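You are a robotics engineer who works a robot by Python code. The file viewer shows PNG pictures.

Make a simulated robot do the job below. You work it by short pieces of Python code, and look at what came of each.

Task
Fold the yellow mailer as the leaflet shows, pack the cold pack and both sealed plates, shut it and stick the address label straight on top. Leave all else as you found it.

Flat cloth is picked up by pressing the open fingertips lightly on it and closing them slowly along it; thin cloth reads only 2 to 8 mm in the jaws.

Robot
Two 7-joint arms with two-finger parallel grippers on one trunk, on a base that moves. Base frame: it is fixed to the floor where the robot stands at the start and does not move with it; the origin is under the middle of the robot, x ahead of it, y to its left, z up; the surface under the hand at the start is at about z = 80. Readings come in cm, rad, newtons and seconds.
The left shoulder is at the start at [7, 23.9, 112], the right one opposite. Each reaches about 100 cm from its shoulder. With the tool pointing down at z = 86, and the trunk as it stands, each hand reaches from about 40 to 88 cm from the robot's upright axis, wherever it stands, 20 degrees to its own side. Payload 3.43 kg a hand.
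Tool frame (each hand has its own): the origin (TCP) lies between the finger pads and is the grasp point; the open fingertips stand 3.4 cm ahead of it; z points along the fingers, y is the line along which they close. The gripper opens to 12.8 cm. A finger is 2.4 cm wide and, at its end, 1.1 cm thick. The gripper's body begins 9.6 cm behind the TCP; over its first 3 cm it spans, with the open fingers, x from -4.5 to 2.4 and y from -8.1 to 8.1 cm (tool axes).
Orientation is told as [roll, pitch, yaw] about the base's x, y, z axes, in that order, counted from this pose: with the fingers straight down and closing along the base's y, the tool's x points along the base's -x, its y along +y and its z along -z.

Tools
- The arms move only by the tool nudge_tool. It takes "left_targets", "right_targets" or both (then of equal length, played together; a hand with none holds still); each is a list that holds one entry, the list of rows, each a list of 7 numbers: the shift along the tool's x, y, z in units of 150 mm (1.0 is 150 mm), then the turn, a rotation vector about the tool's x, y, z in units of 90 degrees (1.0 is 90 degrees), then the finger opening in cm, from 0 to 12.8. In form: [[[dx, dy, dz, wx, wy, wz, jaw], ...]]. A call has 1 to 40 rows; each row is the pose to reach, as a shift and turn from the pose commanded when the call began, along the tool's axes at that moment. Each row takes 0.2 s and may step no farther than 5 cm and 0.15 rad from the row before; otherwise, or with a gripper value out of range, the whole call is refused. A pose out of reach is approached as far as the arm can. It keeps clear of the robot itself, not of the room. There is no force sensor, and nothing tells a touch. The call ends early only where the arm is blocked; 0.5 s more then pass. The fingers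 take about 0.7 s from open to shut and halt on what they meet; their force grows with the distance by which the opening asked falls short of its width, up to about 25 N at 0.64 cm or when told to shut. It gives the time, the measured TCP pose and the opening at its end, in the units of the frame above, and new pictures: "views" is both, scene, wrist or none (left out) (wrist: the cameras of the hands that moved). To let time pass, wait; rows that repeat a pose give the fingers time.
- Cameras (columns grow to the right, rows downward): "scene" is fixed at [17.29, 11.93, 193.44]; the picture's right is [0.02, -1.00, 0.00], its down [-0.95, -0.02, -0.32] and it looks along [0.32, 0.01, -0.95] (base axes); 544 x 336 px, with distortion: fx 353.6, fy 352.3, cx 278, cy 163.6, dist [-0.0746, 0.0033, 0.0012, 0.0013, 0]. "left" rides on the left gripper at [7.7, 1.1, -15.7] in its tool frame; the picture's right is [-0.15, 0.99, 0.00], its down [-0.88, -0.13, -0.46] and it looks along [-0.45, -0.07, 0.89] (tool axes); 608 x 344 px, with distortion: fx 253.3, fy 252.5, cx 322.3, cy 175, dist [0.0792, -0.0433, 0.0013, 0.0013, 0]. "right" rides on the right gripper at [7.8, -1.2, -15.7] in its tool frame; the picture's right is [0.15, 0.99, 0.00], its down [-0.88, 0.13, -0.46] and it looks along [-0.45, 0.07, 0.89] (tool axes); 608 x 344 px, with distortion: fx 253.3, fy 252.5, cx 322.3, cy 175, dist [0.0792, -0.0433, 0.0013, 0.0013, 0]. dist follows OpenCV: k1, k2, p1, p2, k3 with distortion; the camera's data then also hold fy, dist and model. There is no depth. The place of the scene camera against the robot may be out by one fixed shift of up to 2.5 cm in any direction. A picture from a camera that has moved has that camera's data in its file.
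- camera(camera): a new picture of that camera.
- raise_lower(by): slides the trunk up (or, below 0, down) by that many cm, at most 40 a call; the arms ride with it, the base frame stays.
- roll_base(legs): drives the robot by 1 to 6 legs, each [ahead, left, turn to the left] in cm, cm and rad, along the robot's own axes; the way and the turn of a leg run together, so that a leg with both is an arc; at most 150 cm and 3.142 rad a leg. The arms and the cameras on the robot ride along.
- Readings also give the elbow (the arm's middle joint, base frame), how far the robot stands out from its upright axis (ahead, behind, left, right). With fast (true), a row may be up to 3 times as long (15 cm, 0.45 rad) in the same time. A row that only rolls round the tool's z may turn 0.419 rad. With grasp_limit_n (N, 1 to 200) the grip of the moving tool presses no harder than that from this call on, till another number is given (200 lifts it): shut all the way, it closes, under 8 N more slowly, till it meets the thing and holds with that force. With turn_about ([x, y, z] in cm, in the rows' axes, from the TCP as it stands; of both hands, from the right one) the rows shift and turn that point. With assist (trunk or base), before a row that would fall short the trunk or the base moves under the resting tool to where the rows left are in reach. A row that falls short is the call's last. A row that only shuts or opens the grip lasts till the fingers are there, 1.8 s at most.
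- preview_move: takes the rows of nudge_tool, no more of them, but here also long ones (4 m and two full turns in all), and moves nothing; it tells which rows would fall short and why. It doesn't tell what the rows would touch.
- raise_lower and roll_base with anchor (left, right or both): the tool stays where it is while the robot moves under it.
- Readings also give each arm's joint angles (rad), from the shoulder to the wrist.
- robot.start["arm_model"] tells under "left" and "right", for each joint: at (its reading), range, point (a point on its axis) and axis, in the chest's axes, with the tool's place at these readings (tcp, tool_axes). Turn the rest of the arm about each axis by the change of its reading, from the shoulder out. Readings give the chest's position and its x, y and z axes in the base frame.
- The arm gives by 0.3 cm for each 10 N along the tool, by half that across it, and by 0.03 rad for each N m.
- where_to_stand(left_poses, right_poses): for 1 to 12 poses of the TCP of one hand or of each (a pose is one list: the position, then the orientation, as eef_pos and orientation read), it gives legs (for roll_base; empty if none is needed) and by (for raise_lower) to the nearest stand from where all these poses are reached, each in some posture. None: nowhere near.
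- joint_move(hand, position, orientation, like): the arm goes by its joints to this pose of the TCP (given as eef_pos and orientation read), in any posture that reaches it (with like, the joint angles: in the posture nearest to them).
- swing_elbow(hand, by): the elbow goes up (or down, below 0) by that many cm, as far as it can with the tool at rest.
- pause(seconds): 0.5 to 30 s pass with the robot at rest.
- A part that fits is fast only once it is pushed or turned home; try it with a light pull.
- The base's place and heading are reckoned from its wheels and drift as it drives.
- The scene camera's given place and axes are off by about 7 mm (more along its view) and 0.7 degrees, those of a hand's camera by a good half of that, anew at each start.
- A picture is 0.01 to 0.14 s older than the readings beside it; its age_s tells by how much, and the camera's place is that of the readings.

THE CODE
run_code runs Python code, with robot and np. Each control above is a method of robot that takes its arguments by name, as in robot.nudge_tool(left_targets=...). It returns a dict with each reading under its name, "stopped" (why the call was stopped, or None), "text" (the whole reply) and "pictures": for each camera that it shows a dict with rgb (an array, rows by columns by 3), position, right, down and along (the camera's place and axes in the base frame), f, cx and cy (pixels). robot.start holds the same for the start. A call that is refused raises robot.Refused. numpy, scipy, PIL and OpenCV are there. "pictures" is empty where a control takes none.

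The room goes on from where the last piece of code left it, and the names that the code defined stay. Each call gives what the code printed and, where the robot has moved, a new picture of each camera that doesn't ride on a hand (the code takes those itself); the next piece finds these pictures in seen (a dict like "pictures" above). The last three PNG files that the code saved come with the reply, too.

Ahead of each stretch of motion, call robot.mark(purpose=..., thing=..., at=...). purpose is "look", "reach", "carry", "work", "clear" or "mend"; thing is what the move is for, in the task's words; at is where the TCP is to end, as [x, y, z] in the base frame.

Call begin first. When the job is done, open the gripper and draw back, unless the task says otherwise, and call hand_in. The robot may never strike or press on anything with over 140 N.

Request:
begin()

```text
The code runs in /workdir/runs/start0.
time: 0.0
left_eef_pos: [39.76, 45.35, 101.85]
left_orientation: [-0.002, 0.0, 0.003]
left_opening: 12.82
left_joint angles: [-0.122, 1.866, 0.335, 2.21, 1.927, -1.555, 0.705]
left_elbow: [11.88, 64.72, 124.59]
right_eef_pos: [44.14, 1.15, 111.16]
right_orientation: [-0.003, 0.001, 0.0]
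right_opening: 12.79
right_joint angles: [1.735, 0.195, -1.096, 1.918, -1.223, 1.977, -1.309]
right_elbow: [48.79, -29.24, 120.39]
trunk travel left (down, up): [-60.0, 34.0]
robot x, y, heading: [-0.04, 0.09, 0.0]
stands out: [56.4, 29.9, 73.3, 36.6]
chest position: [0.51, 0.14, 112.03]
chest axes: [[1.0, 0.0, -0.0032], [0.0, 1.0, -0.0018], [0.0032, 0.0018, 1.0]]
at 0 s; pictures: scene
```

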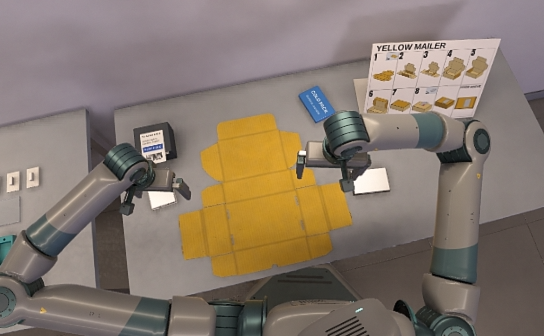

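```python
import numpy as np, cv2
from PIL import Image
print(robot.start.keys())
print(robot.start['text'])
print(robot.start['arm_model'])
P={}
for c in ['scene','left','right']:
    r=robot.camera(camera=c)
    P[c]=r['pictures'][c]
    print({k:v for k,v in P[c].items() if k!='rgb'})
def sv(img,name,s=2,box=None):
    im=Image.fromarray(np.asarray(img).astype(np.uint8))
    if box: im=im.crop(box)
    im=im.resize((int(im.width*s),int(im.height*s)),Image.LANCZOS)
    im.save(name)
sv(P['scene']['rgb'],'s.png',3)
sv(P['left']['rgb'],'l.png',2)
sv(P['right']['rgb'],'r.png',2)
```

```text
dict_keys(['stopped', 'text', 'time', 'left_eef_pos', 'left_orientation', 'left_opening', 'left_joint angles', 'left_elbow', 'right_eef_pos', 'right_orientation', 'right_opening', 'right_joint angles', 'right_elbow', 'trunk travel left (down, up)', 'robot x, y, heading', 'stands out', 'chest position', 'chest axes', 'pictures', 'arm_model'])
time: 0.0
left_eef_pos: [39.76, 45.35, 101.85]
left_orientation: [-0.002, 0.0, 0.003]
left_opening: 12.82
left_joint angles: [-0.122, 1.866, 0.335, 2.21, 1.927, -1.555, 0.705]
left_elbow: [11.88, 64.72, 124.59]
right_eef_pos: [44.14, 1.15, 111.16]
right_orientation: [-0.003, 0.001, 0.0]
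right_opening: 12.79
right_joint angles: [1.735, 0.195, -1.096, 1.918, -1.223, 1.977, -1.309]
right_elbow: [48.79, -29.24, 120.39]
trunk travel left (down, up): [-60.0, 34.0]
robot x, y, heading: [-0.04, 0.09, 0.0]
stands out: [56.4, 29.9, 73.3, 36.6]
chest position: [0.51, 0.14, 112.03]
chest axes: [[1.0, 0.0, -0.0032], [0.0, 1.0, -0.0018], [0.0032, 0.0018, 1.0]]
{'left': {'at': [-0.1213, 1.86628, 0.33493, 2.20976, 1.92632, -1.55579, 0.70529], 'range': [[-1.15192, 2.96706], [-0.40143, 2.56563], [-2.56563, 2.56563], [0.03491, 2.51327], [-2.86234, 2.86234], [-2.00713, 2.00713], [-3.00197, 3.00197]], 'point': [[6.64, 16.12, 0.09], [6.64, 23.74, 0.1], [7.08, 36.03, 3.84], [11.3, 64.39, 13.22], [21.49, 59.73, 14.24], [38.94, 44.91, 13.96], [38.97, 44.93, 8.46]], 'axis': [[0.0, -1.0, -0.0018], [0.993, 0.0002, -0.1178], [-0.0343, -0.9561, -0.2909], [0.22, 0.2767, -0.9354], [-0.7621, 0.6473, 0.0123], [-0.6474, -0.7621, -0.0056], [-0.0057, -0.0025, 1.0]], 'slides': [False, False, False, False, False, False, False], 'tcp': [39.07, 44.98, -9.64], 'tool_axes': [[-1.0, -0.0011, -0.0057], [-0.0011, 1.0, 0.0025], [0.0057, 0.0025, -1.0]]}, 'right': {'at': [1.73556, 0.19565, -1.09694, 1.91829, -1.22382, 1.97659, -1.30812], 'range': [[-1.15192, 2.96706], [-0.40143, 2.56563], [-2.56563, 2.56563], [0.03491, 2.51327], [-2.86234, 2.86234], [-2.00713, 2.00713], [-3.00197, 3.00197]], 'point': [[6.64, -16.53, 0.03], [6.64, -24.15, 0.01], [19.07, -26.65, 2.12], [48.38, -29.64, 8.59], [48.86, -19.73, 13.89], [43.35, 0.55, 22.96], [43.38, 0.57, 17.46]], 'axis': [[0.0, -1.0, -0.0018], [0.1672, 0.0018, -0.9859], [0.9671, -0.1947, 0.1636], [-0.2362, -0.4492, 0.8616], [-0.2408, 0.8861, 0.396], [-0.9656, -0.2599, -0.0057], [0.0051, 0.0027, -1.0]], 'slides': [False, False, False, False, False, False, False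], 'tcp': [43.47, 0.62, -0.64], 'tool_axes': [[-1.0, -0.0002, -0.0051], [-0.0002, 1.0, 0.0027], [0.0051, 0.0027, -1.0]]}}
{'position': array([ 17.29,  11.93, 193.44]), 'right': array([ 0.0231, -0.9997,  0.    ]), 'down': array([-0.946 , -0.0218, -0.3233]), 'along': array([ 0.3232,  0.0075, -0.9463]), 'f': 353.6, 'cx': 278.0, 'cy': 163.6, 'fy': 352.3, 'dist': array([-0.0746,  0.0033,  0.0012,  0.0013,  0.    ]), 'model': 'radial', 'age_s': 0.047}
{'position': array([ 31.85,  46.39, 117.58]), 'right': array([ 0.1454,  0.9894, -0.    ]), 'down': array([ 0.8811, -0.1294,  0.455 ]), 'along': array([ 0.4501, -0.0662, -0.8905]), 'f': 253.3, 'cx': 322.3, 'cy': 175.0, 'fy': 252.5, 'dist': array([ 0.0792, -0.0433,  0.0013,  0.0013,  0.    ]), 'model': 'radial', 'age_s': 0.025}
{'position': array([ 36.32,  -0.13, 126.74]), 'right': array([-0.147 ,  0.9891, -0.001 ]), 'down': array([0.8819, 0.1315, 0.4528]), 'along': array([ 0.448 ,  0.0656, -0.8916]), 'f': 253.3, 'cx': 322.3, 'cy': 175.0, 'fy': 252.5, 'dist': array([ 0.0792, -0.0433,  0.0013,  0.0013,  0.    ]), 'model': 'radial', 'age_s': 0.019}
at 0 s; pictures: s.png, l.png, r.png
```

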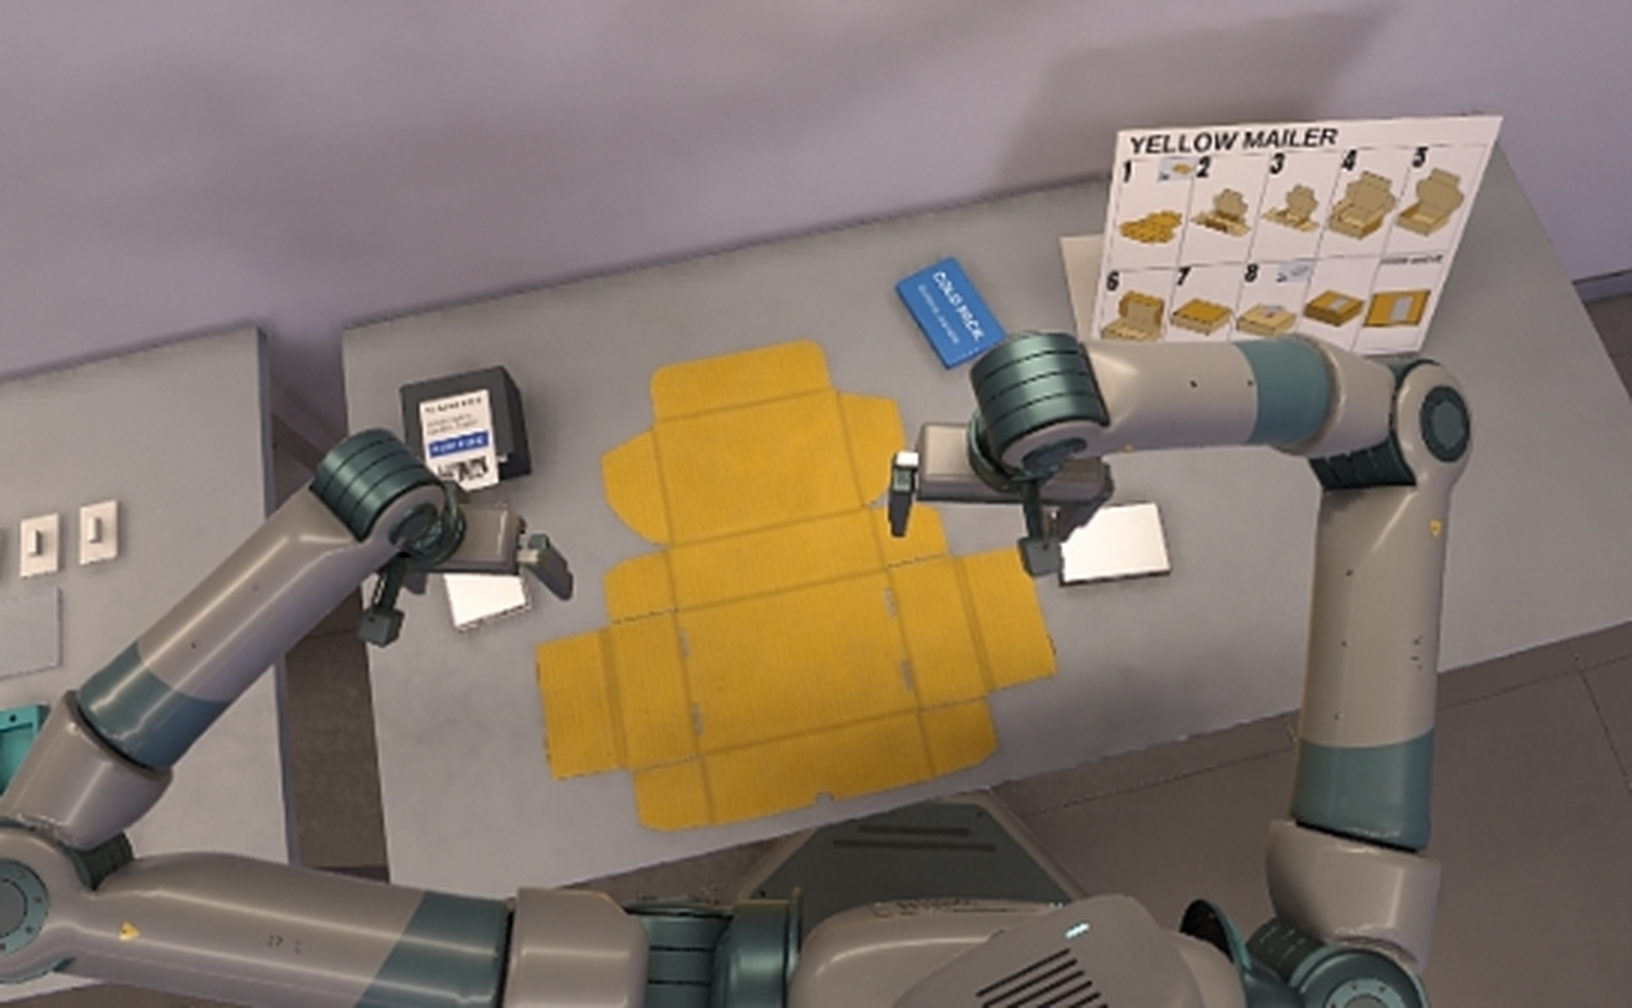

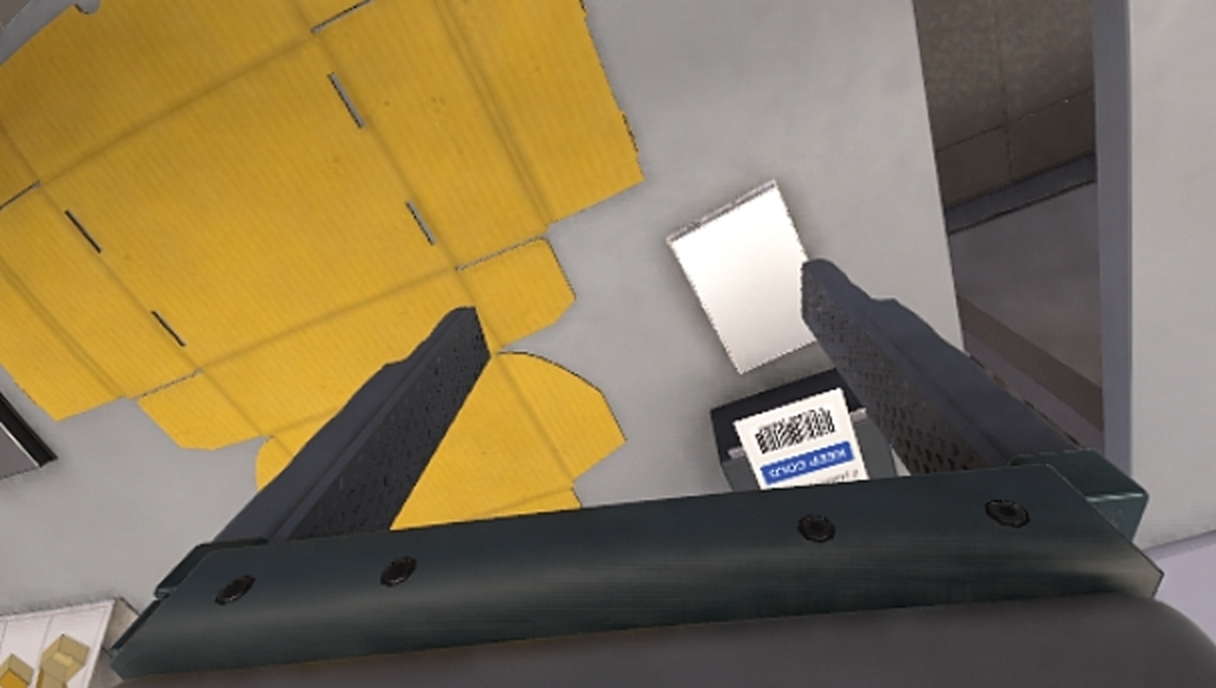

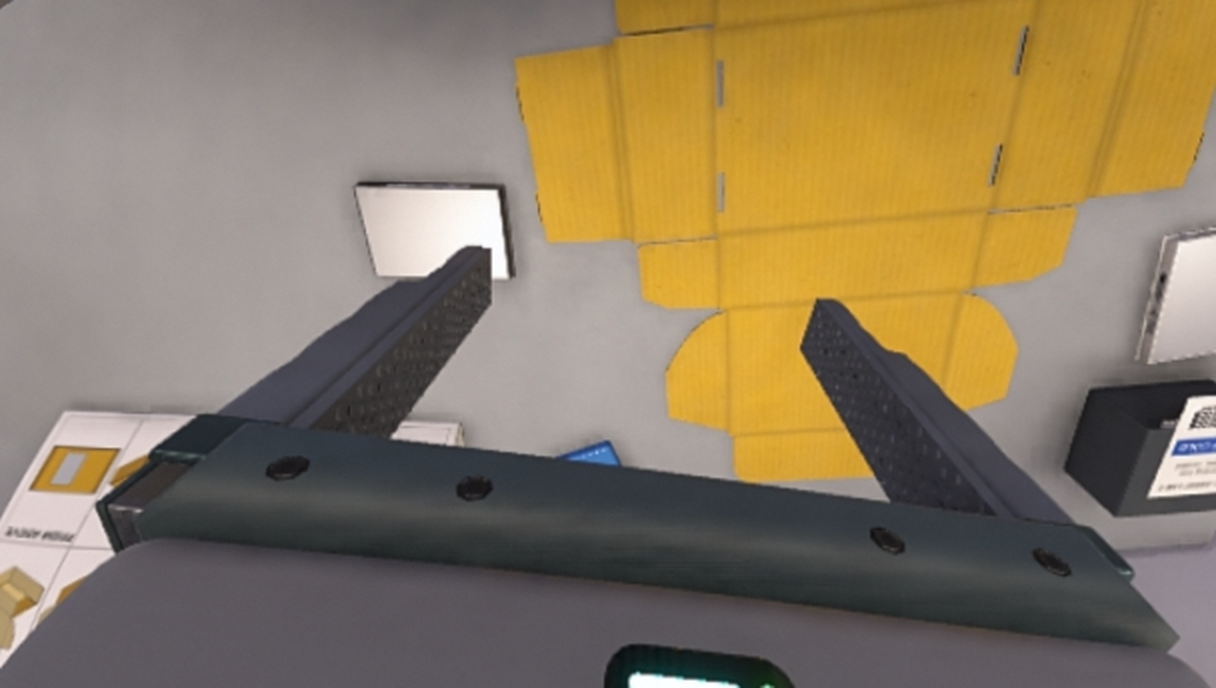

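```python
ims=[robot.camera(camera='scene')['pictures']['scene']['rgb'].astype(float) for i in range(6)]
print([np.abs(ims[0]-i).mean() for i in ims])
avg=np.mean(ims,0)
sv(avg,'leaf.png',9,(355,32,510,125))
sv(avg,'blank.png',6,(165,100,370,290))
```

```text
[np.float64(0.0), np.float64(0.8007247169701214), np.float64(0.8009636146125116), np.float64(0.8007976628151261), np.float64(0.7998329540149393), np.float64(0.80156177054155)]
at 0 s; pictures: leaf.png, blank.png
```

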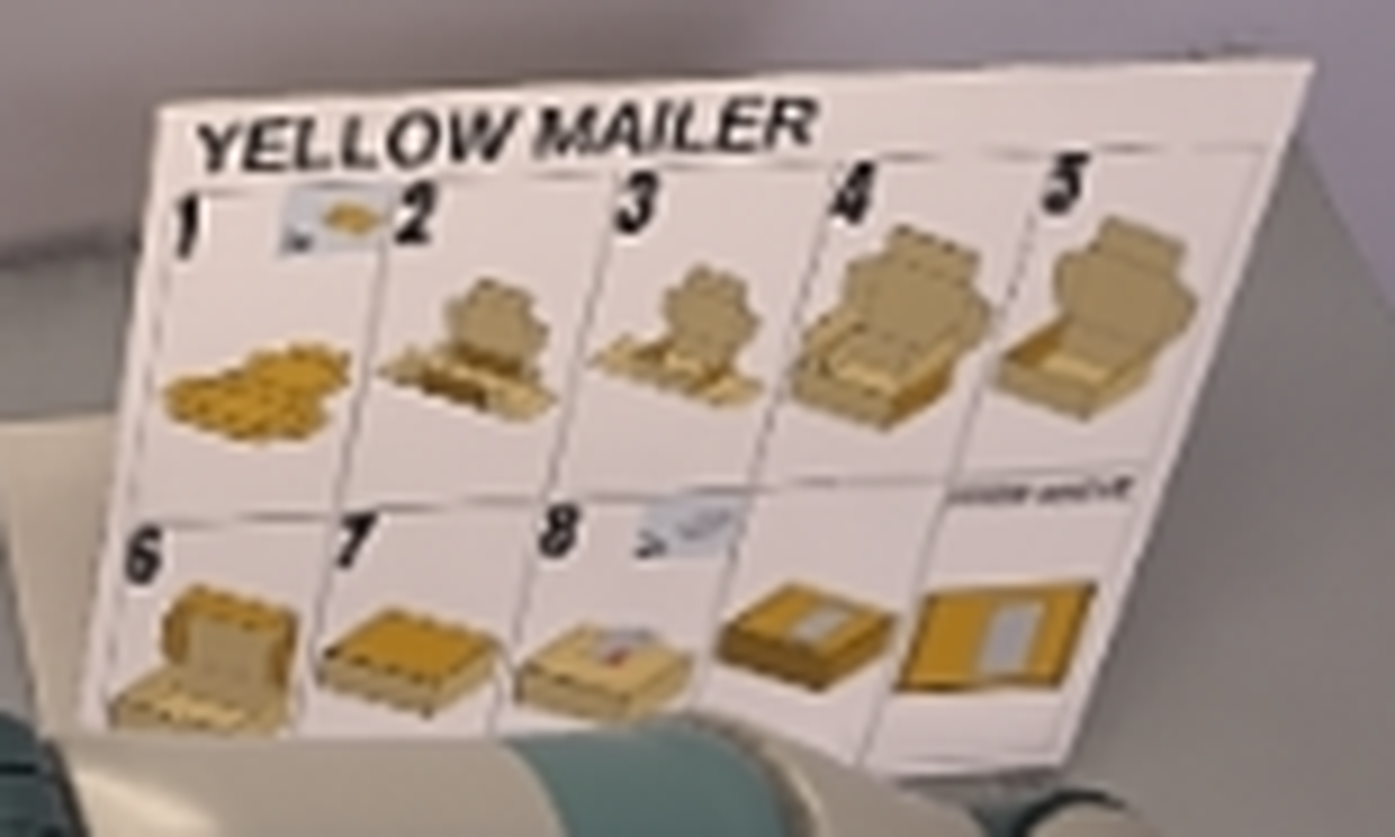

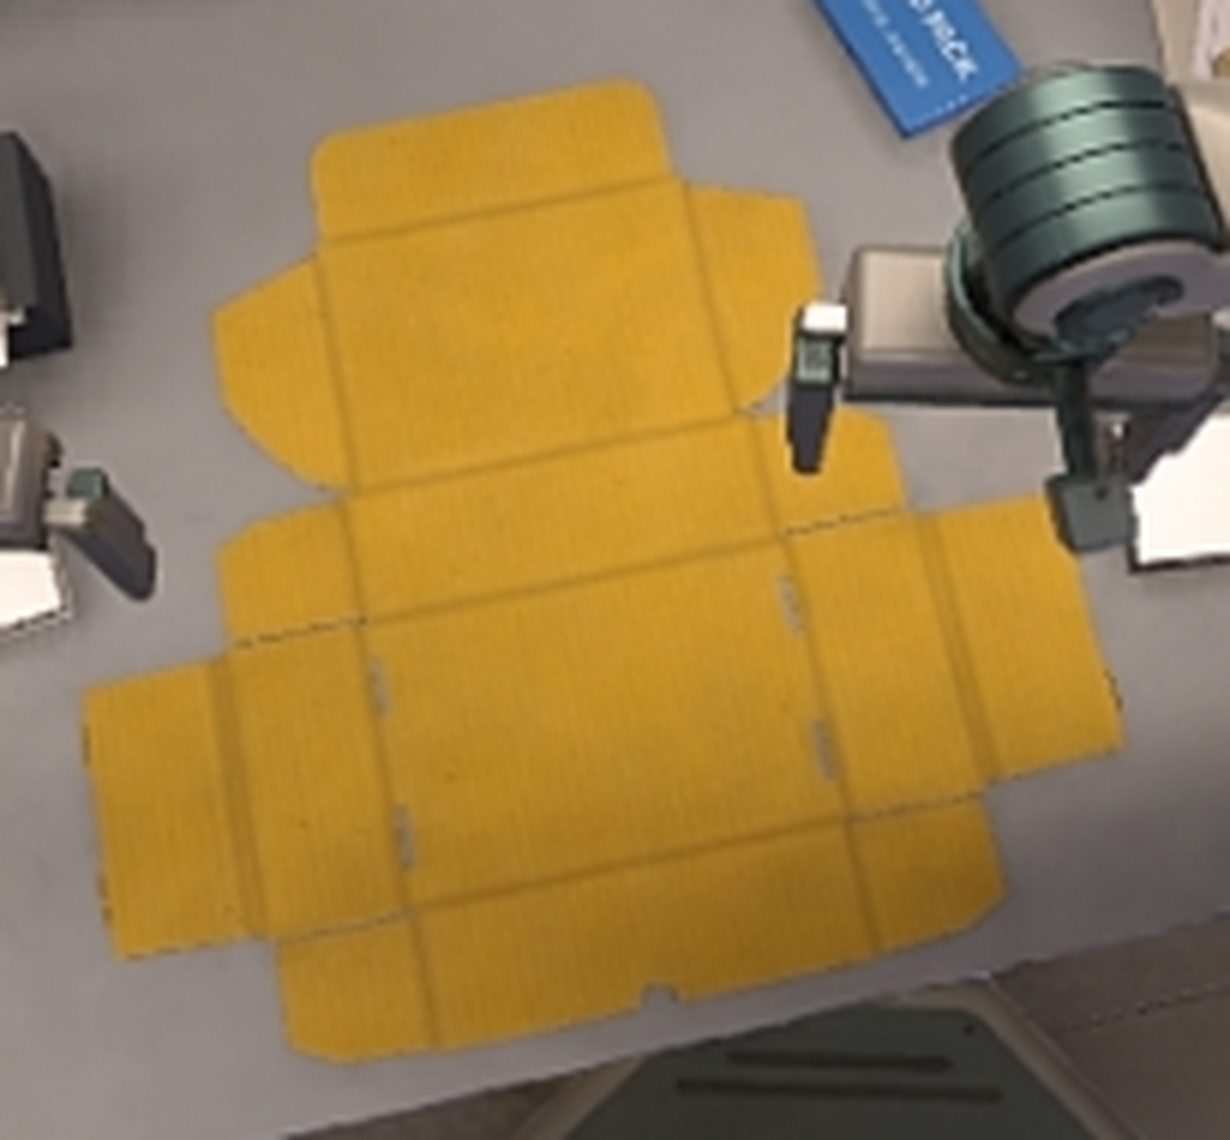

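```python
def Kof(p): return np.array([[p['f'],0,p['cx']],[0,p.get('fy',p['f']),p['cy']],[0,0,1.]])
def Rof(p): 
    M=np.array([p['right'],p['down'],p['along']]); u,s,v=np.linalg.svd(M); return u@v
def ray(p,uv):
    n=cv2.undistortPointsIter(np.array([[uv]],float),Kof(p),np.array(p['dist']),None,None,(cv2.TERM_CRITERIA_COUNT|cv2.TERM_CRITERIA_EPS,50,1e-9))[0,0]
    d=Rof(p).T@np.array([n[0],n[1],1.]); return d/np.linalg.norm(d)
def onz(p,uv,z):
    d=ray(p,uv); o=np.array(p['position']); return o+d*(z-o[2])/d[2]
def proj(p,X):
    X=np.asarray(X,float); sh=X.shape[:-1]
    Y=(X.reshape(-1,3)-p['position'])@Rof(p).T
    x=Y[:,0]/Y[:,2]; y=Y[:,1]/Y[:,2]; k1,k2,p1,p2,k3=p['dist']
    r2=x*x+y*y; bad=(Y[:,2]<=0.1)|(r2>2.6); rad=1+k1*r2+k2*r2*r2+k3*r2**3
    xd=x*rad+2*p1*x*y+p2*(r2+2*x*x); yd=y*rad+p1*(r2+2*y*y)+2*p2*x*y
    uv=np.stack([p['f']*xd+p['cx'],p.get('fy',p['f'])*yd+p['cy']],1); uv[bad]=-1000
    return uv.reshape(sh+(2,))
def tri(obs):
    A=np.zeros((3,3));b=np.zeros(3)
    for p,uv in obs:
        d=ray(p,uv);M=np.eye(3)-np.outer(d,d);A+=M;b+=M@p['position']
    X=np.linalg.solve(A,b)
    return X,[round(float(np.linalg.norm(np.cross(X-p['position'],ray(p,uv)))),2) for p,uv in obs]
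def ortho(p,z,x0,x1,y0,y1,s=15,img=None):
    xs=x1-np.arange(int((x1-x0)*s))/s; ys=y1-np.arange(int((y1-y0)*s))/s
    X=np.stack(list(np.meshgrid(xs,ys,indexing='ij'))+[np.full((len(xs),len(ys)),z)],-1)
    uv=proj(p,X).astype(np.float32)
    im=cv2.remap(np.asarray(p['rgb'] if img is None else img).astype(np.uint8),uv[...,0],uv[...,1],cv2.INTER_CUBIC)
    for x in range(int(np.ceil(x0/5)*5),int(x1)+1,5):
        r=int((x1-x)*s); cv2.line(im,(0,r),(12,r),(255,0,0),1); cv2.putText(im,str(x),(14,r+4),0,0.4,(255,0,0),1)
    for y in range(int(np.ceil(y0/5)*5),int(y1)+1,5):
        c=int((y1-y)*s); cv2.line(im,(c,0),(c,12),(255,0,0),1); cv2.putText(im,str(y),(c-6,24),0,0.4,(255,0,0),1)
    return im
P0=dict(P)
for c in P:
    Image.fromarray(ortho(P[c],80.3,10,85,-30,65,14)).save(f'o_{c}.png')
```

```text
at 0 s; pictures: o_scene.png, o_left.png, o_right.png
```

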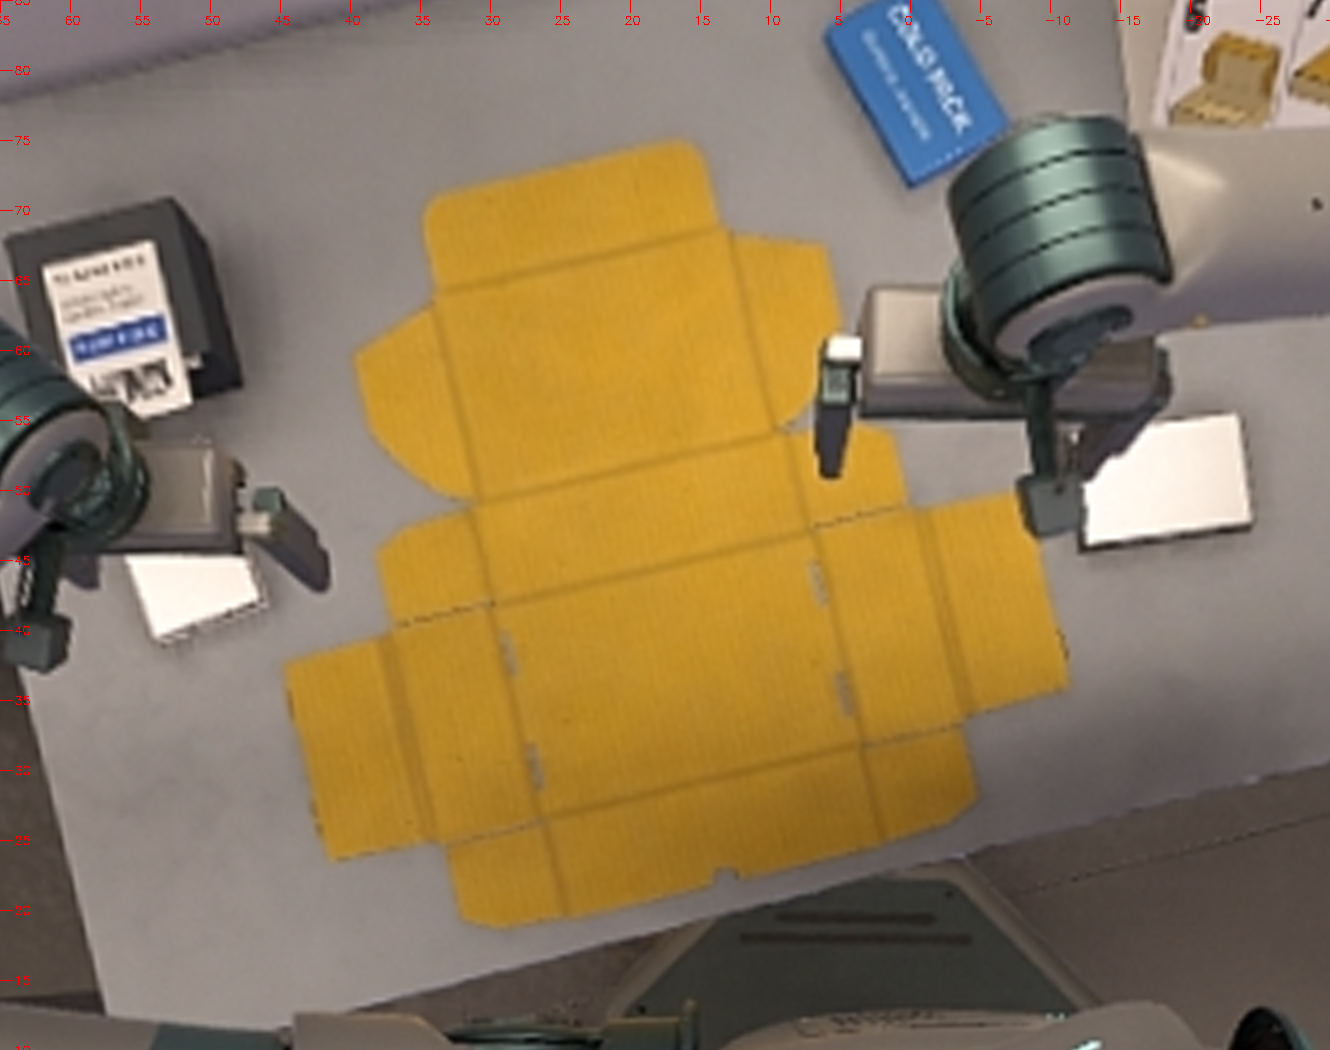

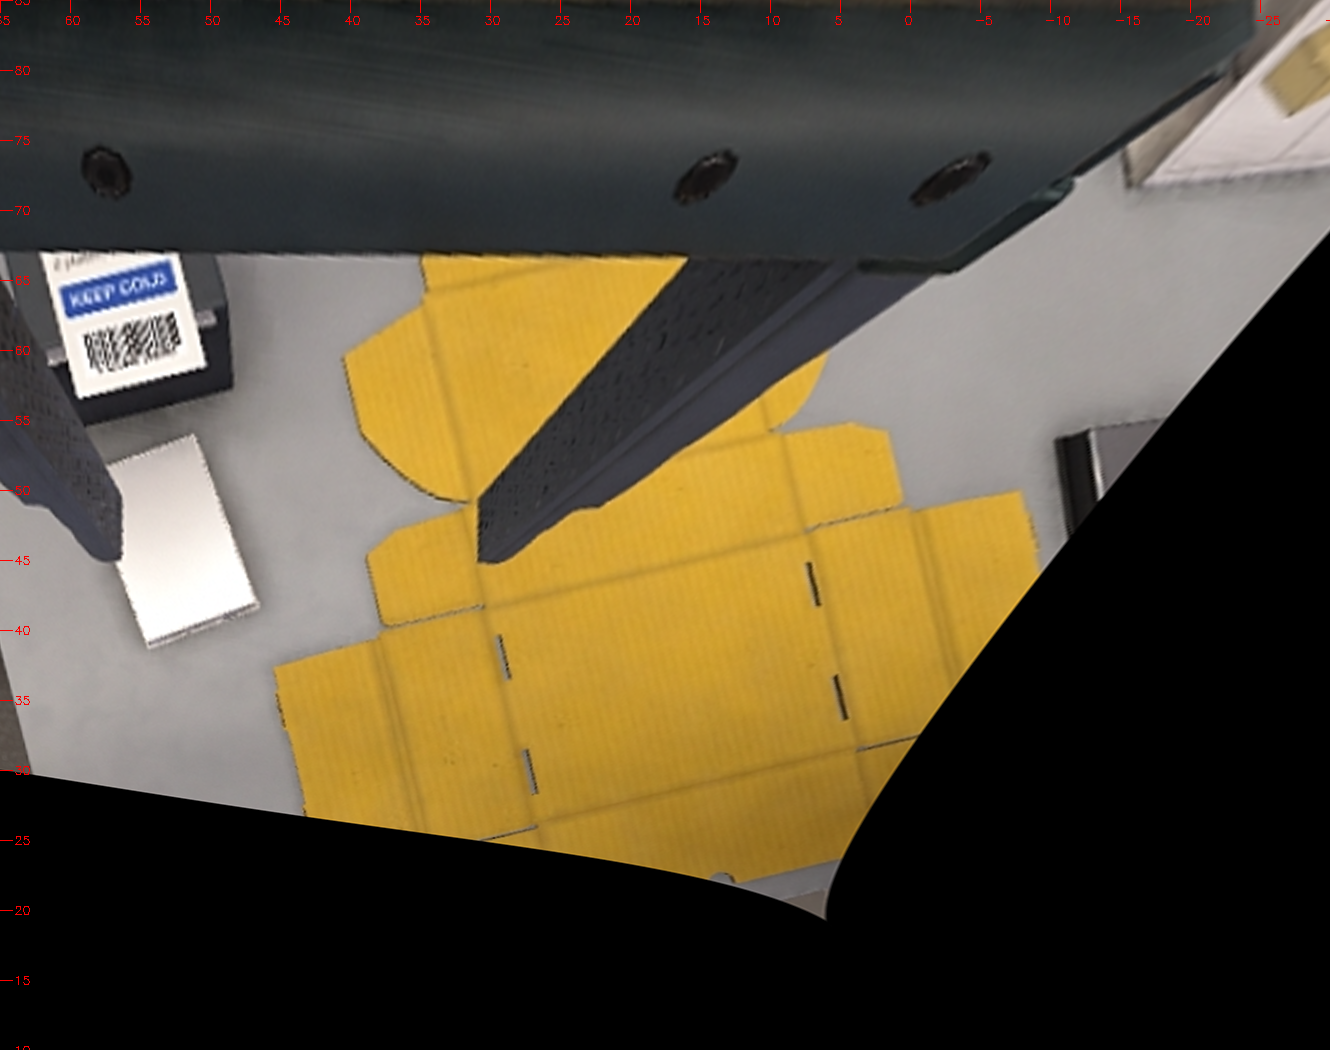

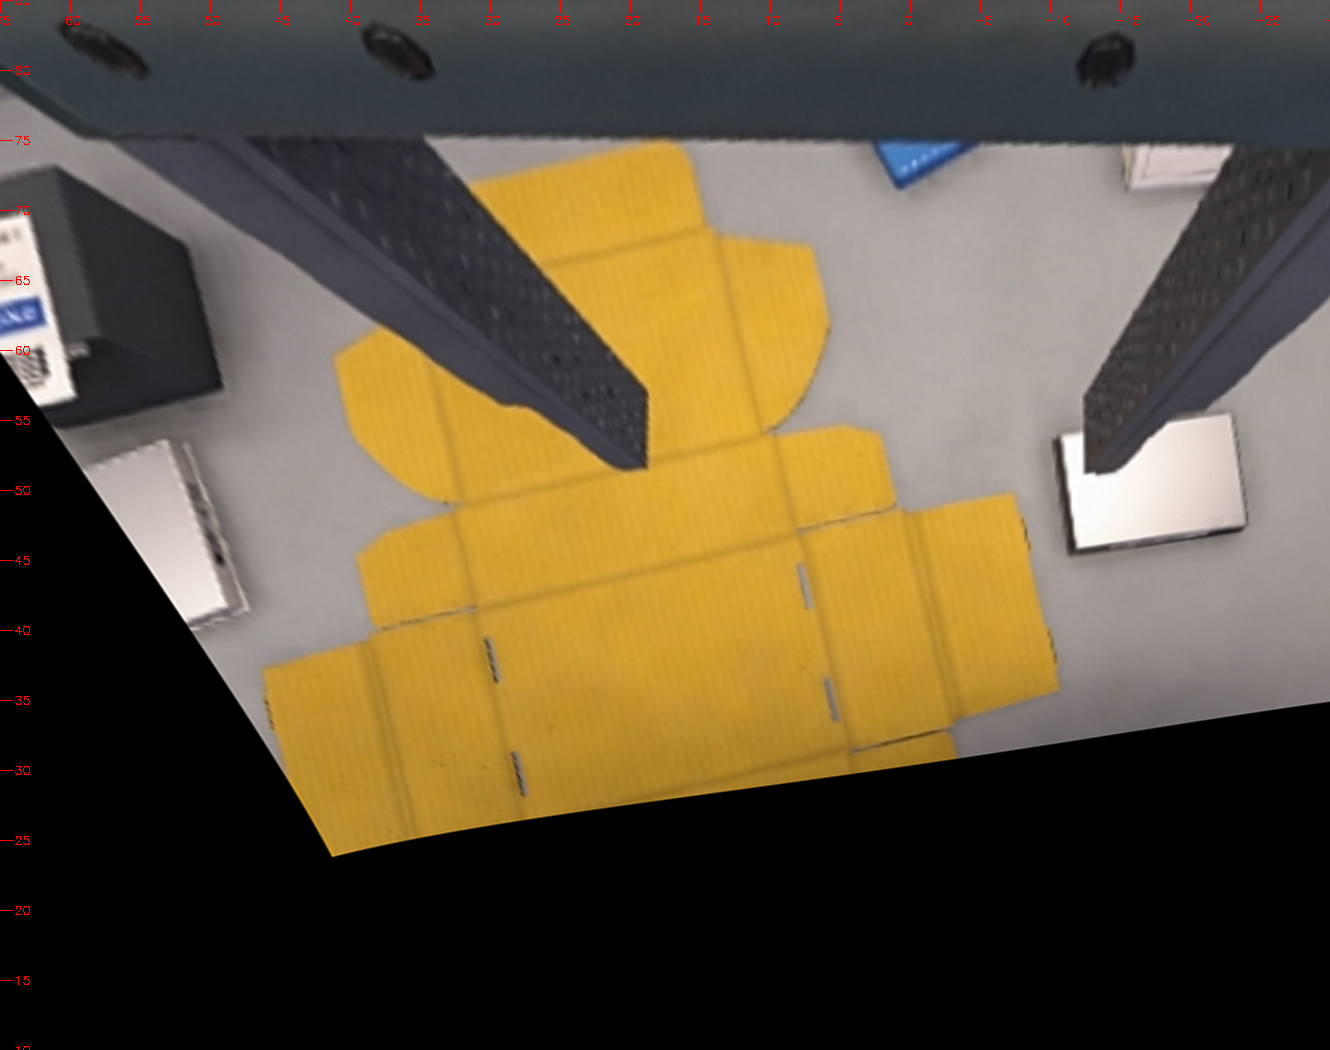

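```python
from scipy.spatial.transform import Rotation as Rot
from scipy.optimize import least_squares
def avgpic(c,n=5):
    ps=[robot.camera(camera=c)['pictures'][c] for i in range(n)]
    p=dict(ps[-1]); p['rgb']=np.mean([q['rgb'].astype(float) for q in ps],0).round().astype(np.uint8); return p
for c in ['scene','left','right']: P0[c]=avgpic(c)
sv(P0['right']['rgb'],'a.png',5,(170,90,480,240))
sv(P0['left']['rgb'],'b.png',5,(170,80,480,260))
sv(P0['scene']['rgb'],'c.png',8,(110,110,215,225))
```

```text
at 0 s; pictures: a.png, b.png, c.png
```

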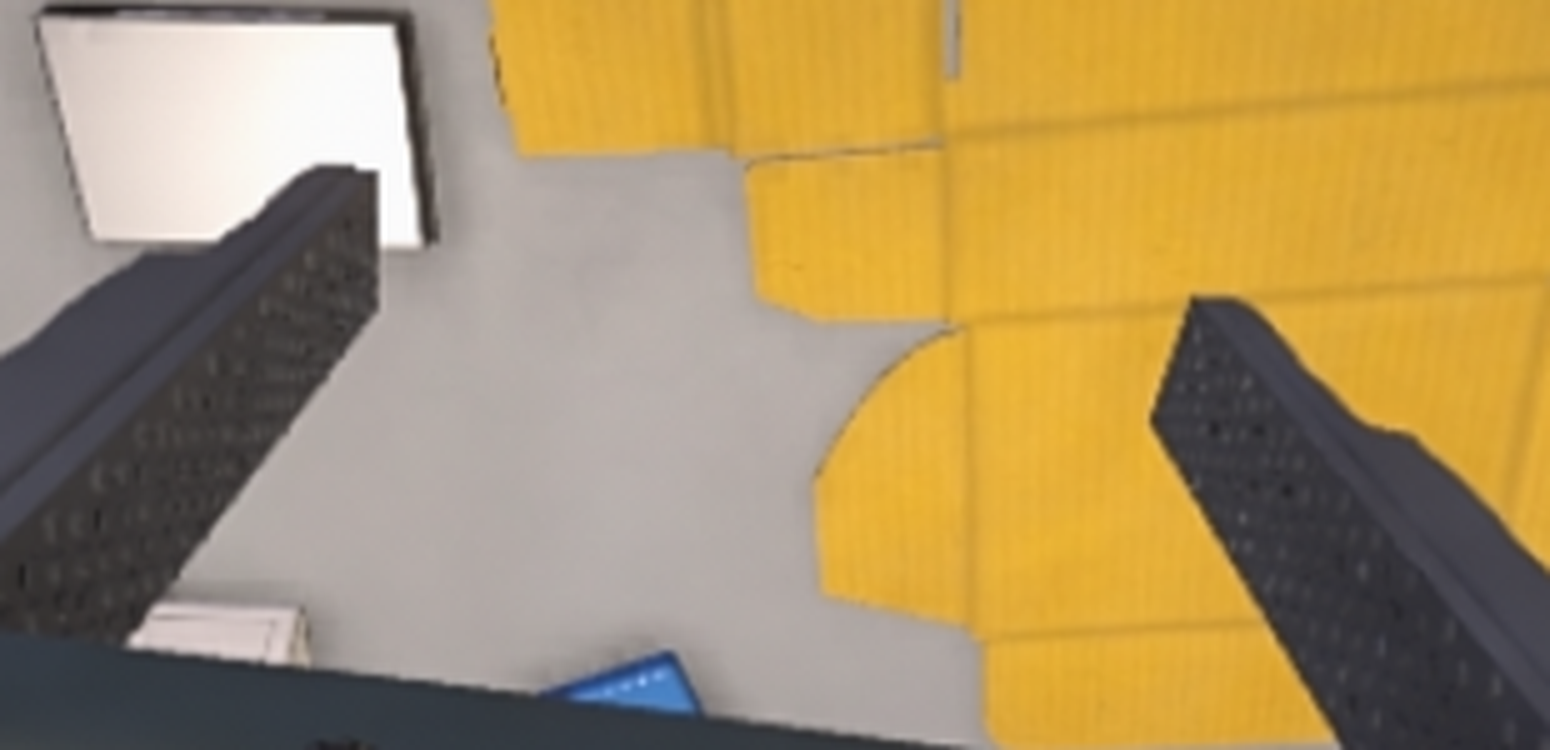

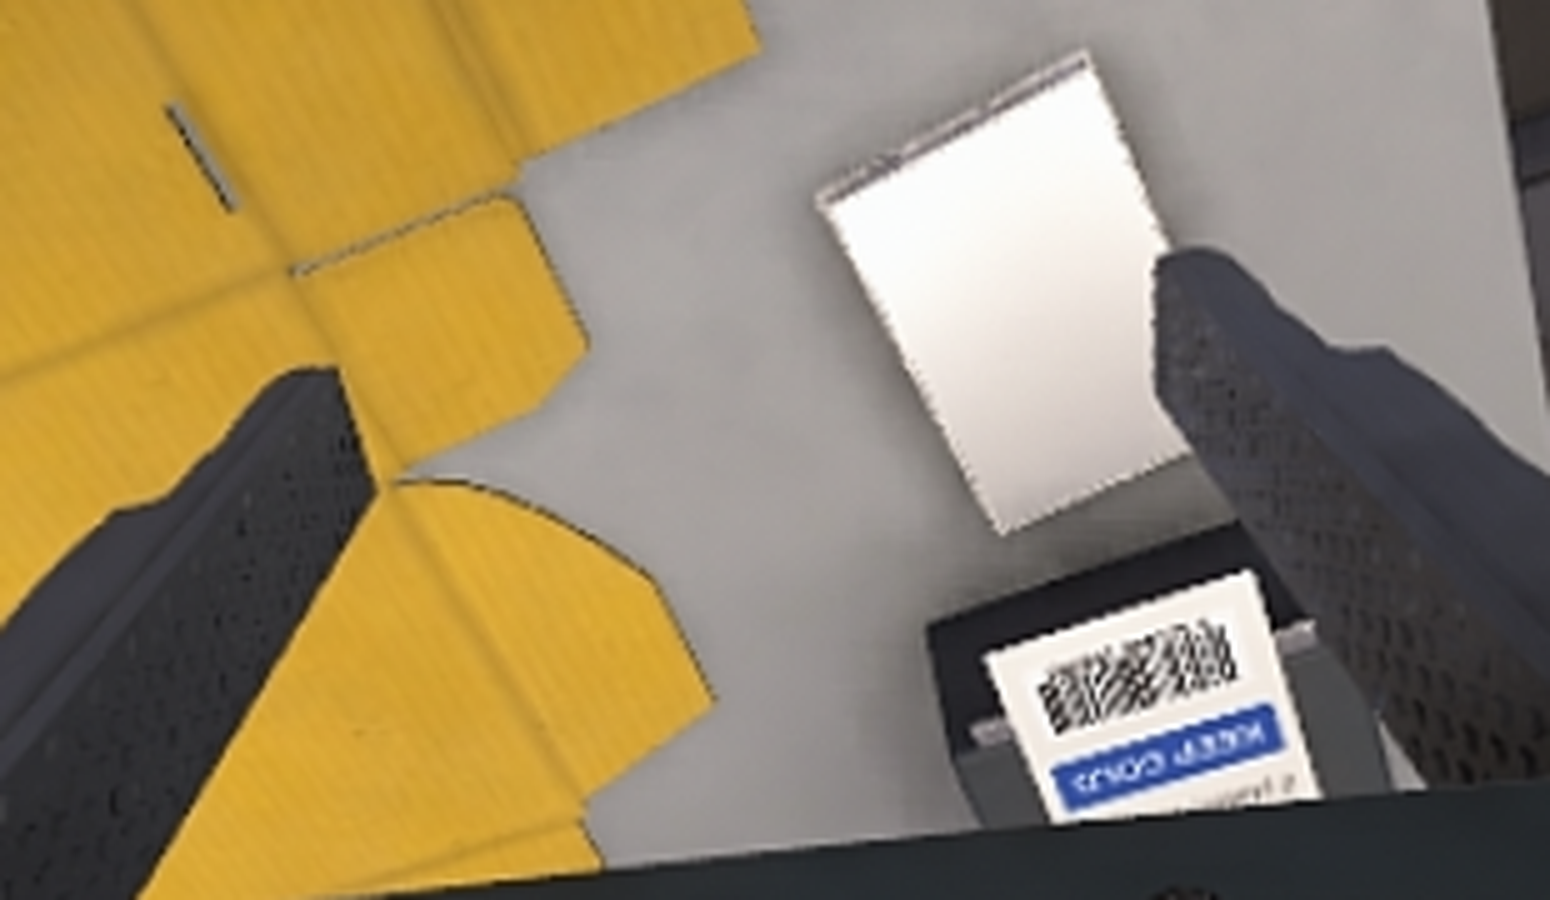

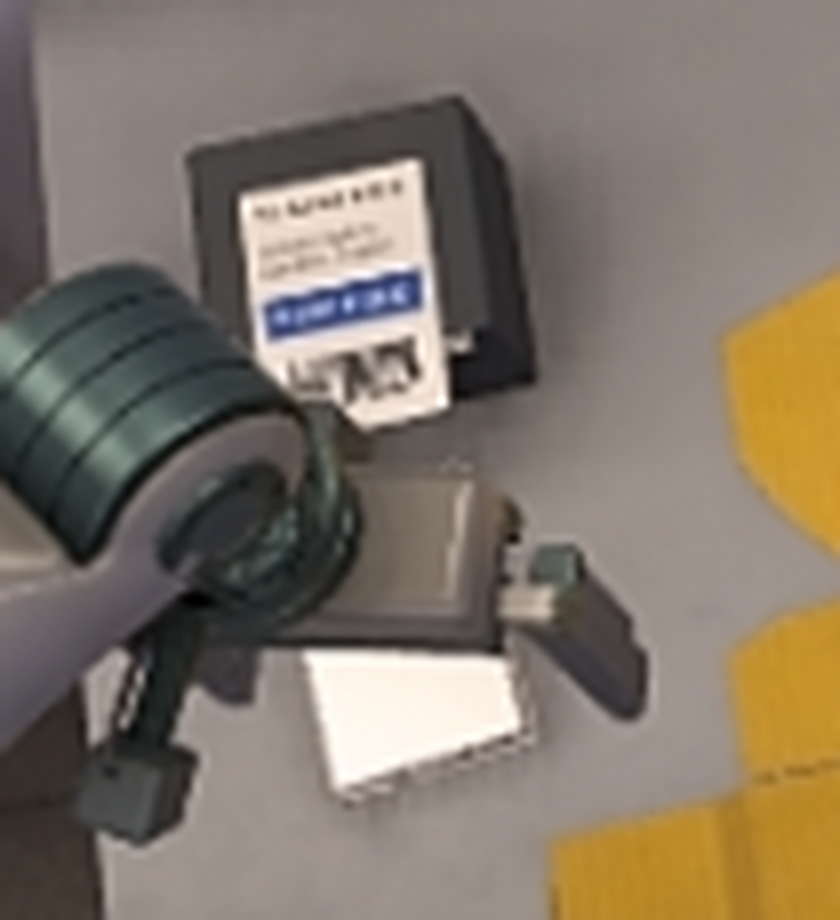

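```python
def Rz(a): return Rot.from_euler('z',a).as_matrix()
def Rx(a): return Rot.from_euler('x',a).as_matrix()
def Ry(a): return Rot.from_euler('y',a).as_matrix()
class Fr:
    def __init__(s,o,yaw): s.o=np.array(o,float); s.yaw=yaw
    @property
    def R(s): return Rz(s.yaw)
    def w(s,p): return np.asarray(p,float)@s.R.T+s.o
    def b(s,p): return (np.asarray(p,float)-s.o)@s.R
B=Fr([36.7,17.4,80.5],np.radians(12.9))
def orthoB(p,F,z,x0,x1,y0,y1,s=20,grid=5,col=(255,0,0)):
    xs=x1-np.arange(int((x1-x0)*s))/s; ys=y1-np.arange(int((y1-y0)*s))/s
    X=np.stack(list(np.meshgrid(xs,ys,indexing='ij'))+[np.full((len(xs),len(ys)),z)],-1)
    uv=proj(p,F.w(X)).astype(np.float32)
    im=cv2.remap(np.asarray(p['rgb']).astype(np.uint8),uv[...,0],uv[...,1],cv2.INTER_CUBIC)
    for x in np.arange(np.ceil(x0/grid)*grid,x1+.01,grid):
        r=int(round((x1-x)*s)); cv2.putText(im,'%g'%x,(2,r+4),0,0.4,col,1)
        for y in np.arange(np.ceil(y0/grid)*grid,y1+.01,grid):
            c=int(round((y1-y)*s)); cv2.drawMarker(im,(c,r),col,cv2.MARKER_CROSS,5,1)
    for y in np.arange(np.ceil(y0/grid)*grid,y1+.01,grid):
        c=int(round((y1-y)*s)); cv2.putText(im,'%g'%y,(c-6,14),0,0.4,col,1)
    return im
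for c in P0: Image.fromarray(orthoB(P0[c],B,0.3,-20,40,-30,30,20)).save(f'o_{c}.png')
```

```text
at 0 s; pictures: o_scene.png, o_left.png, o_right.png
```

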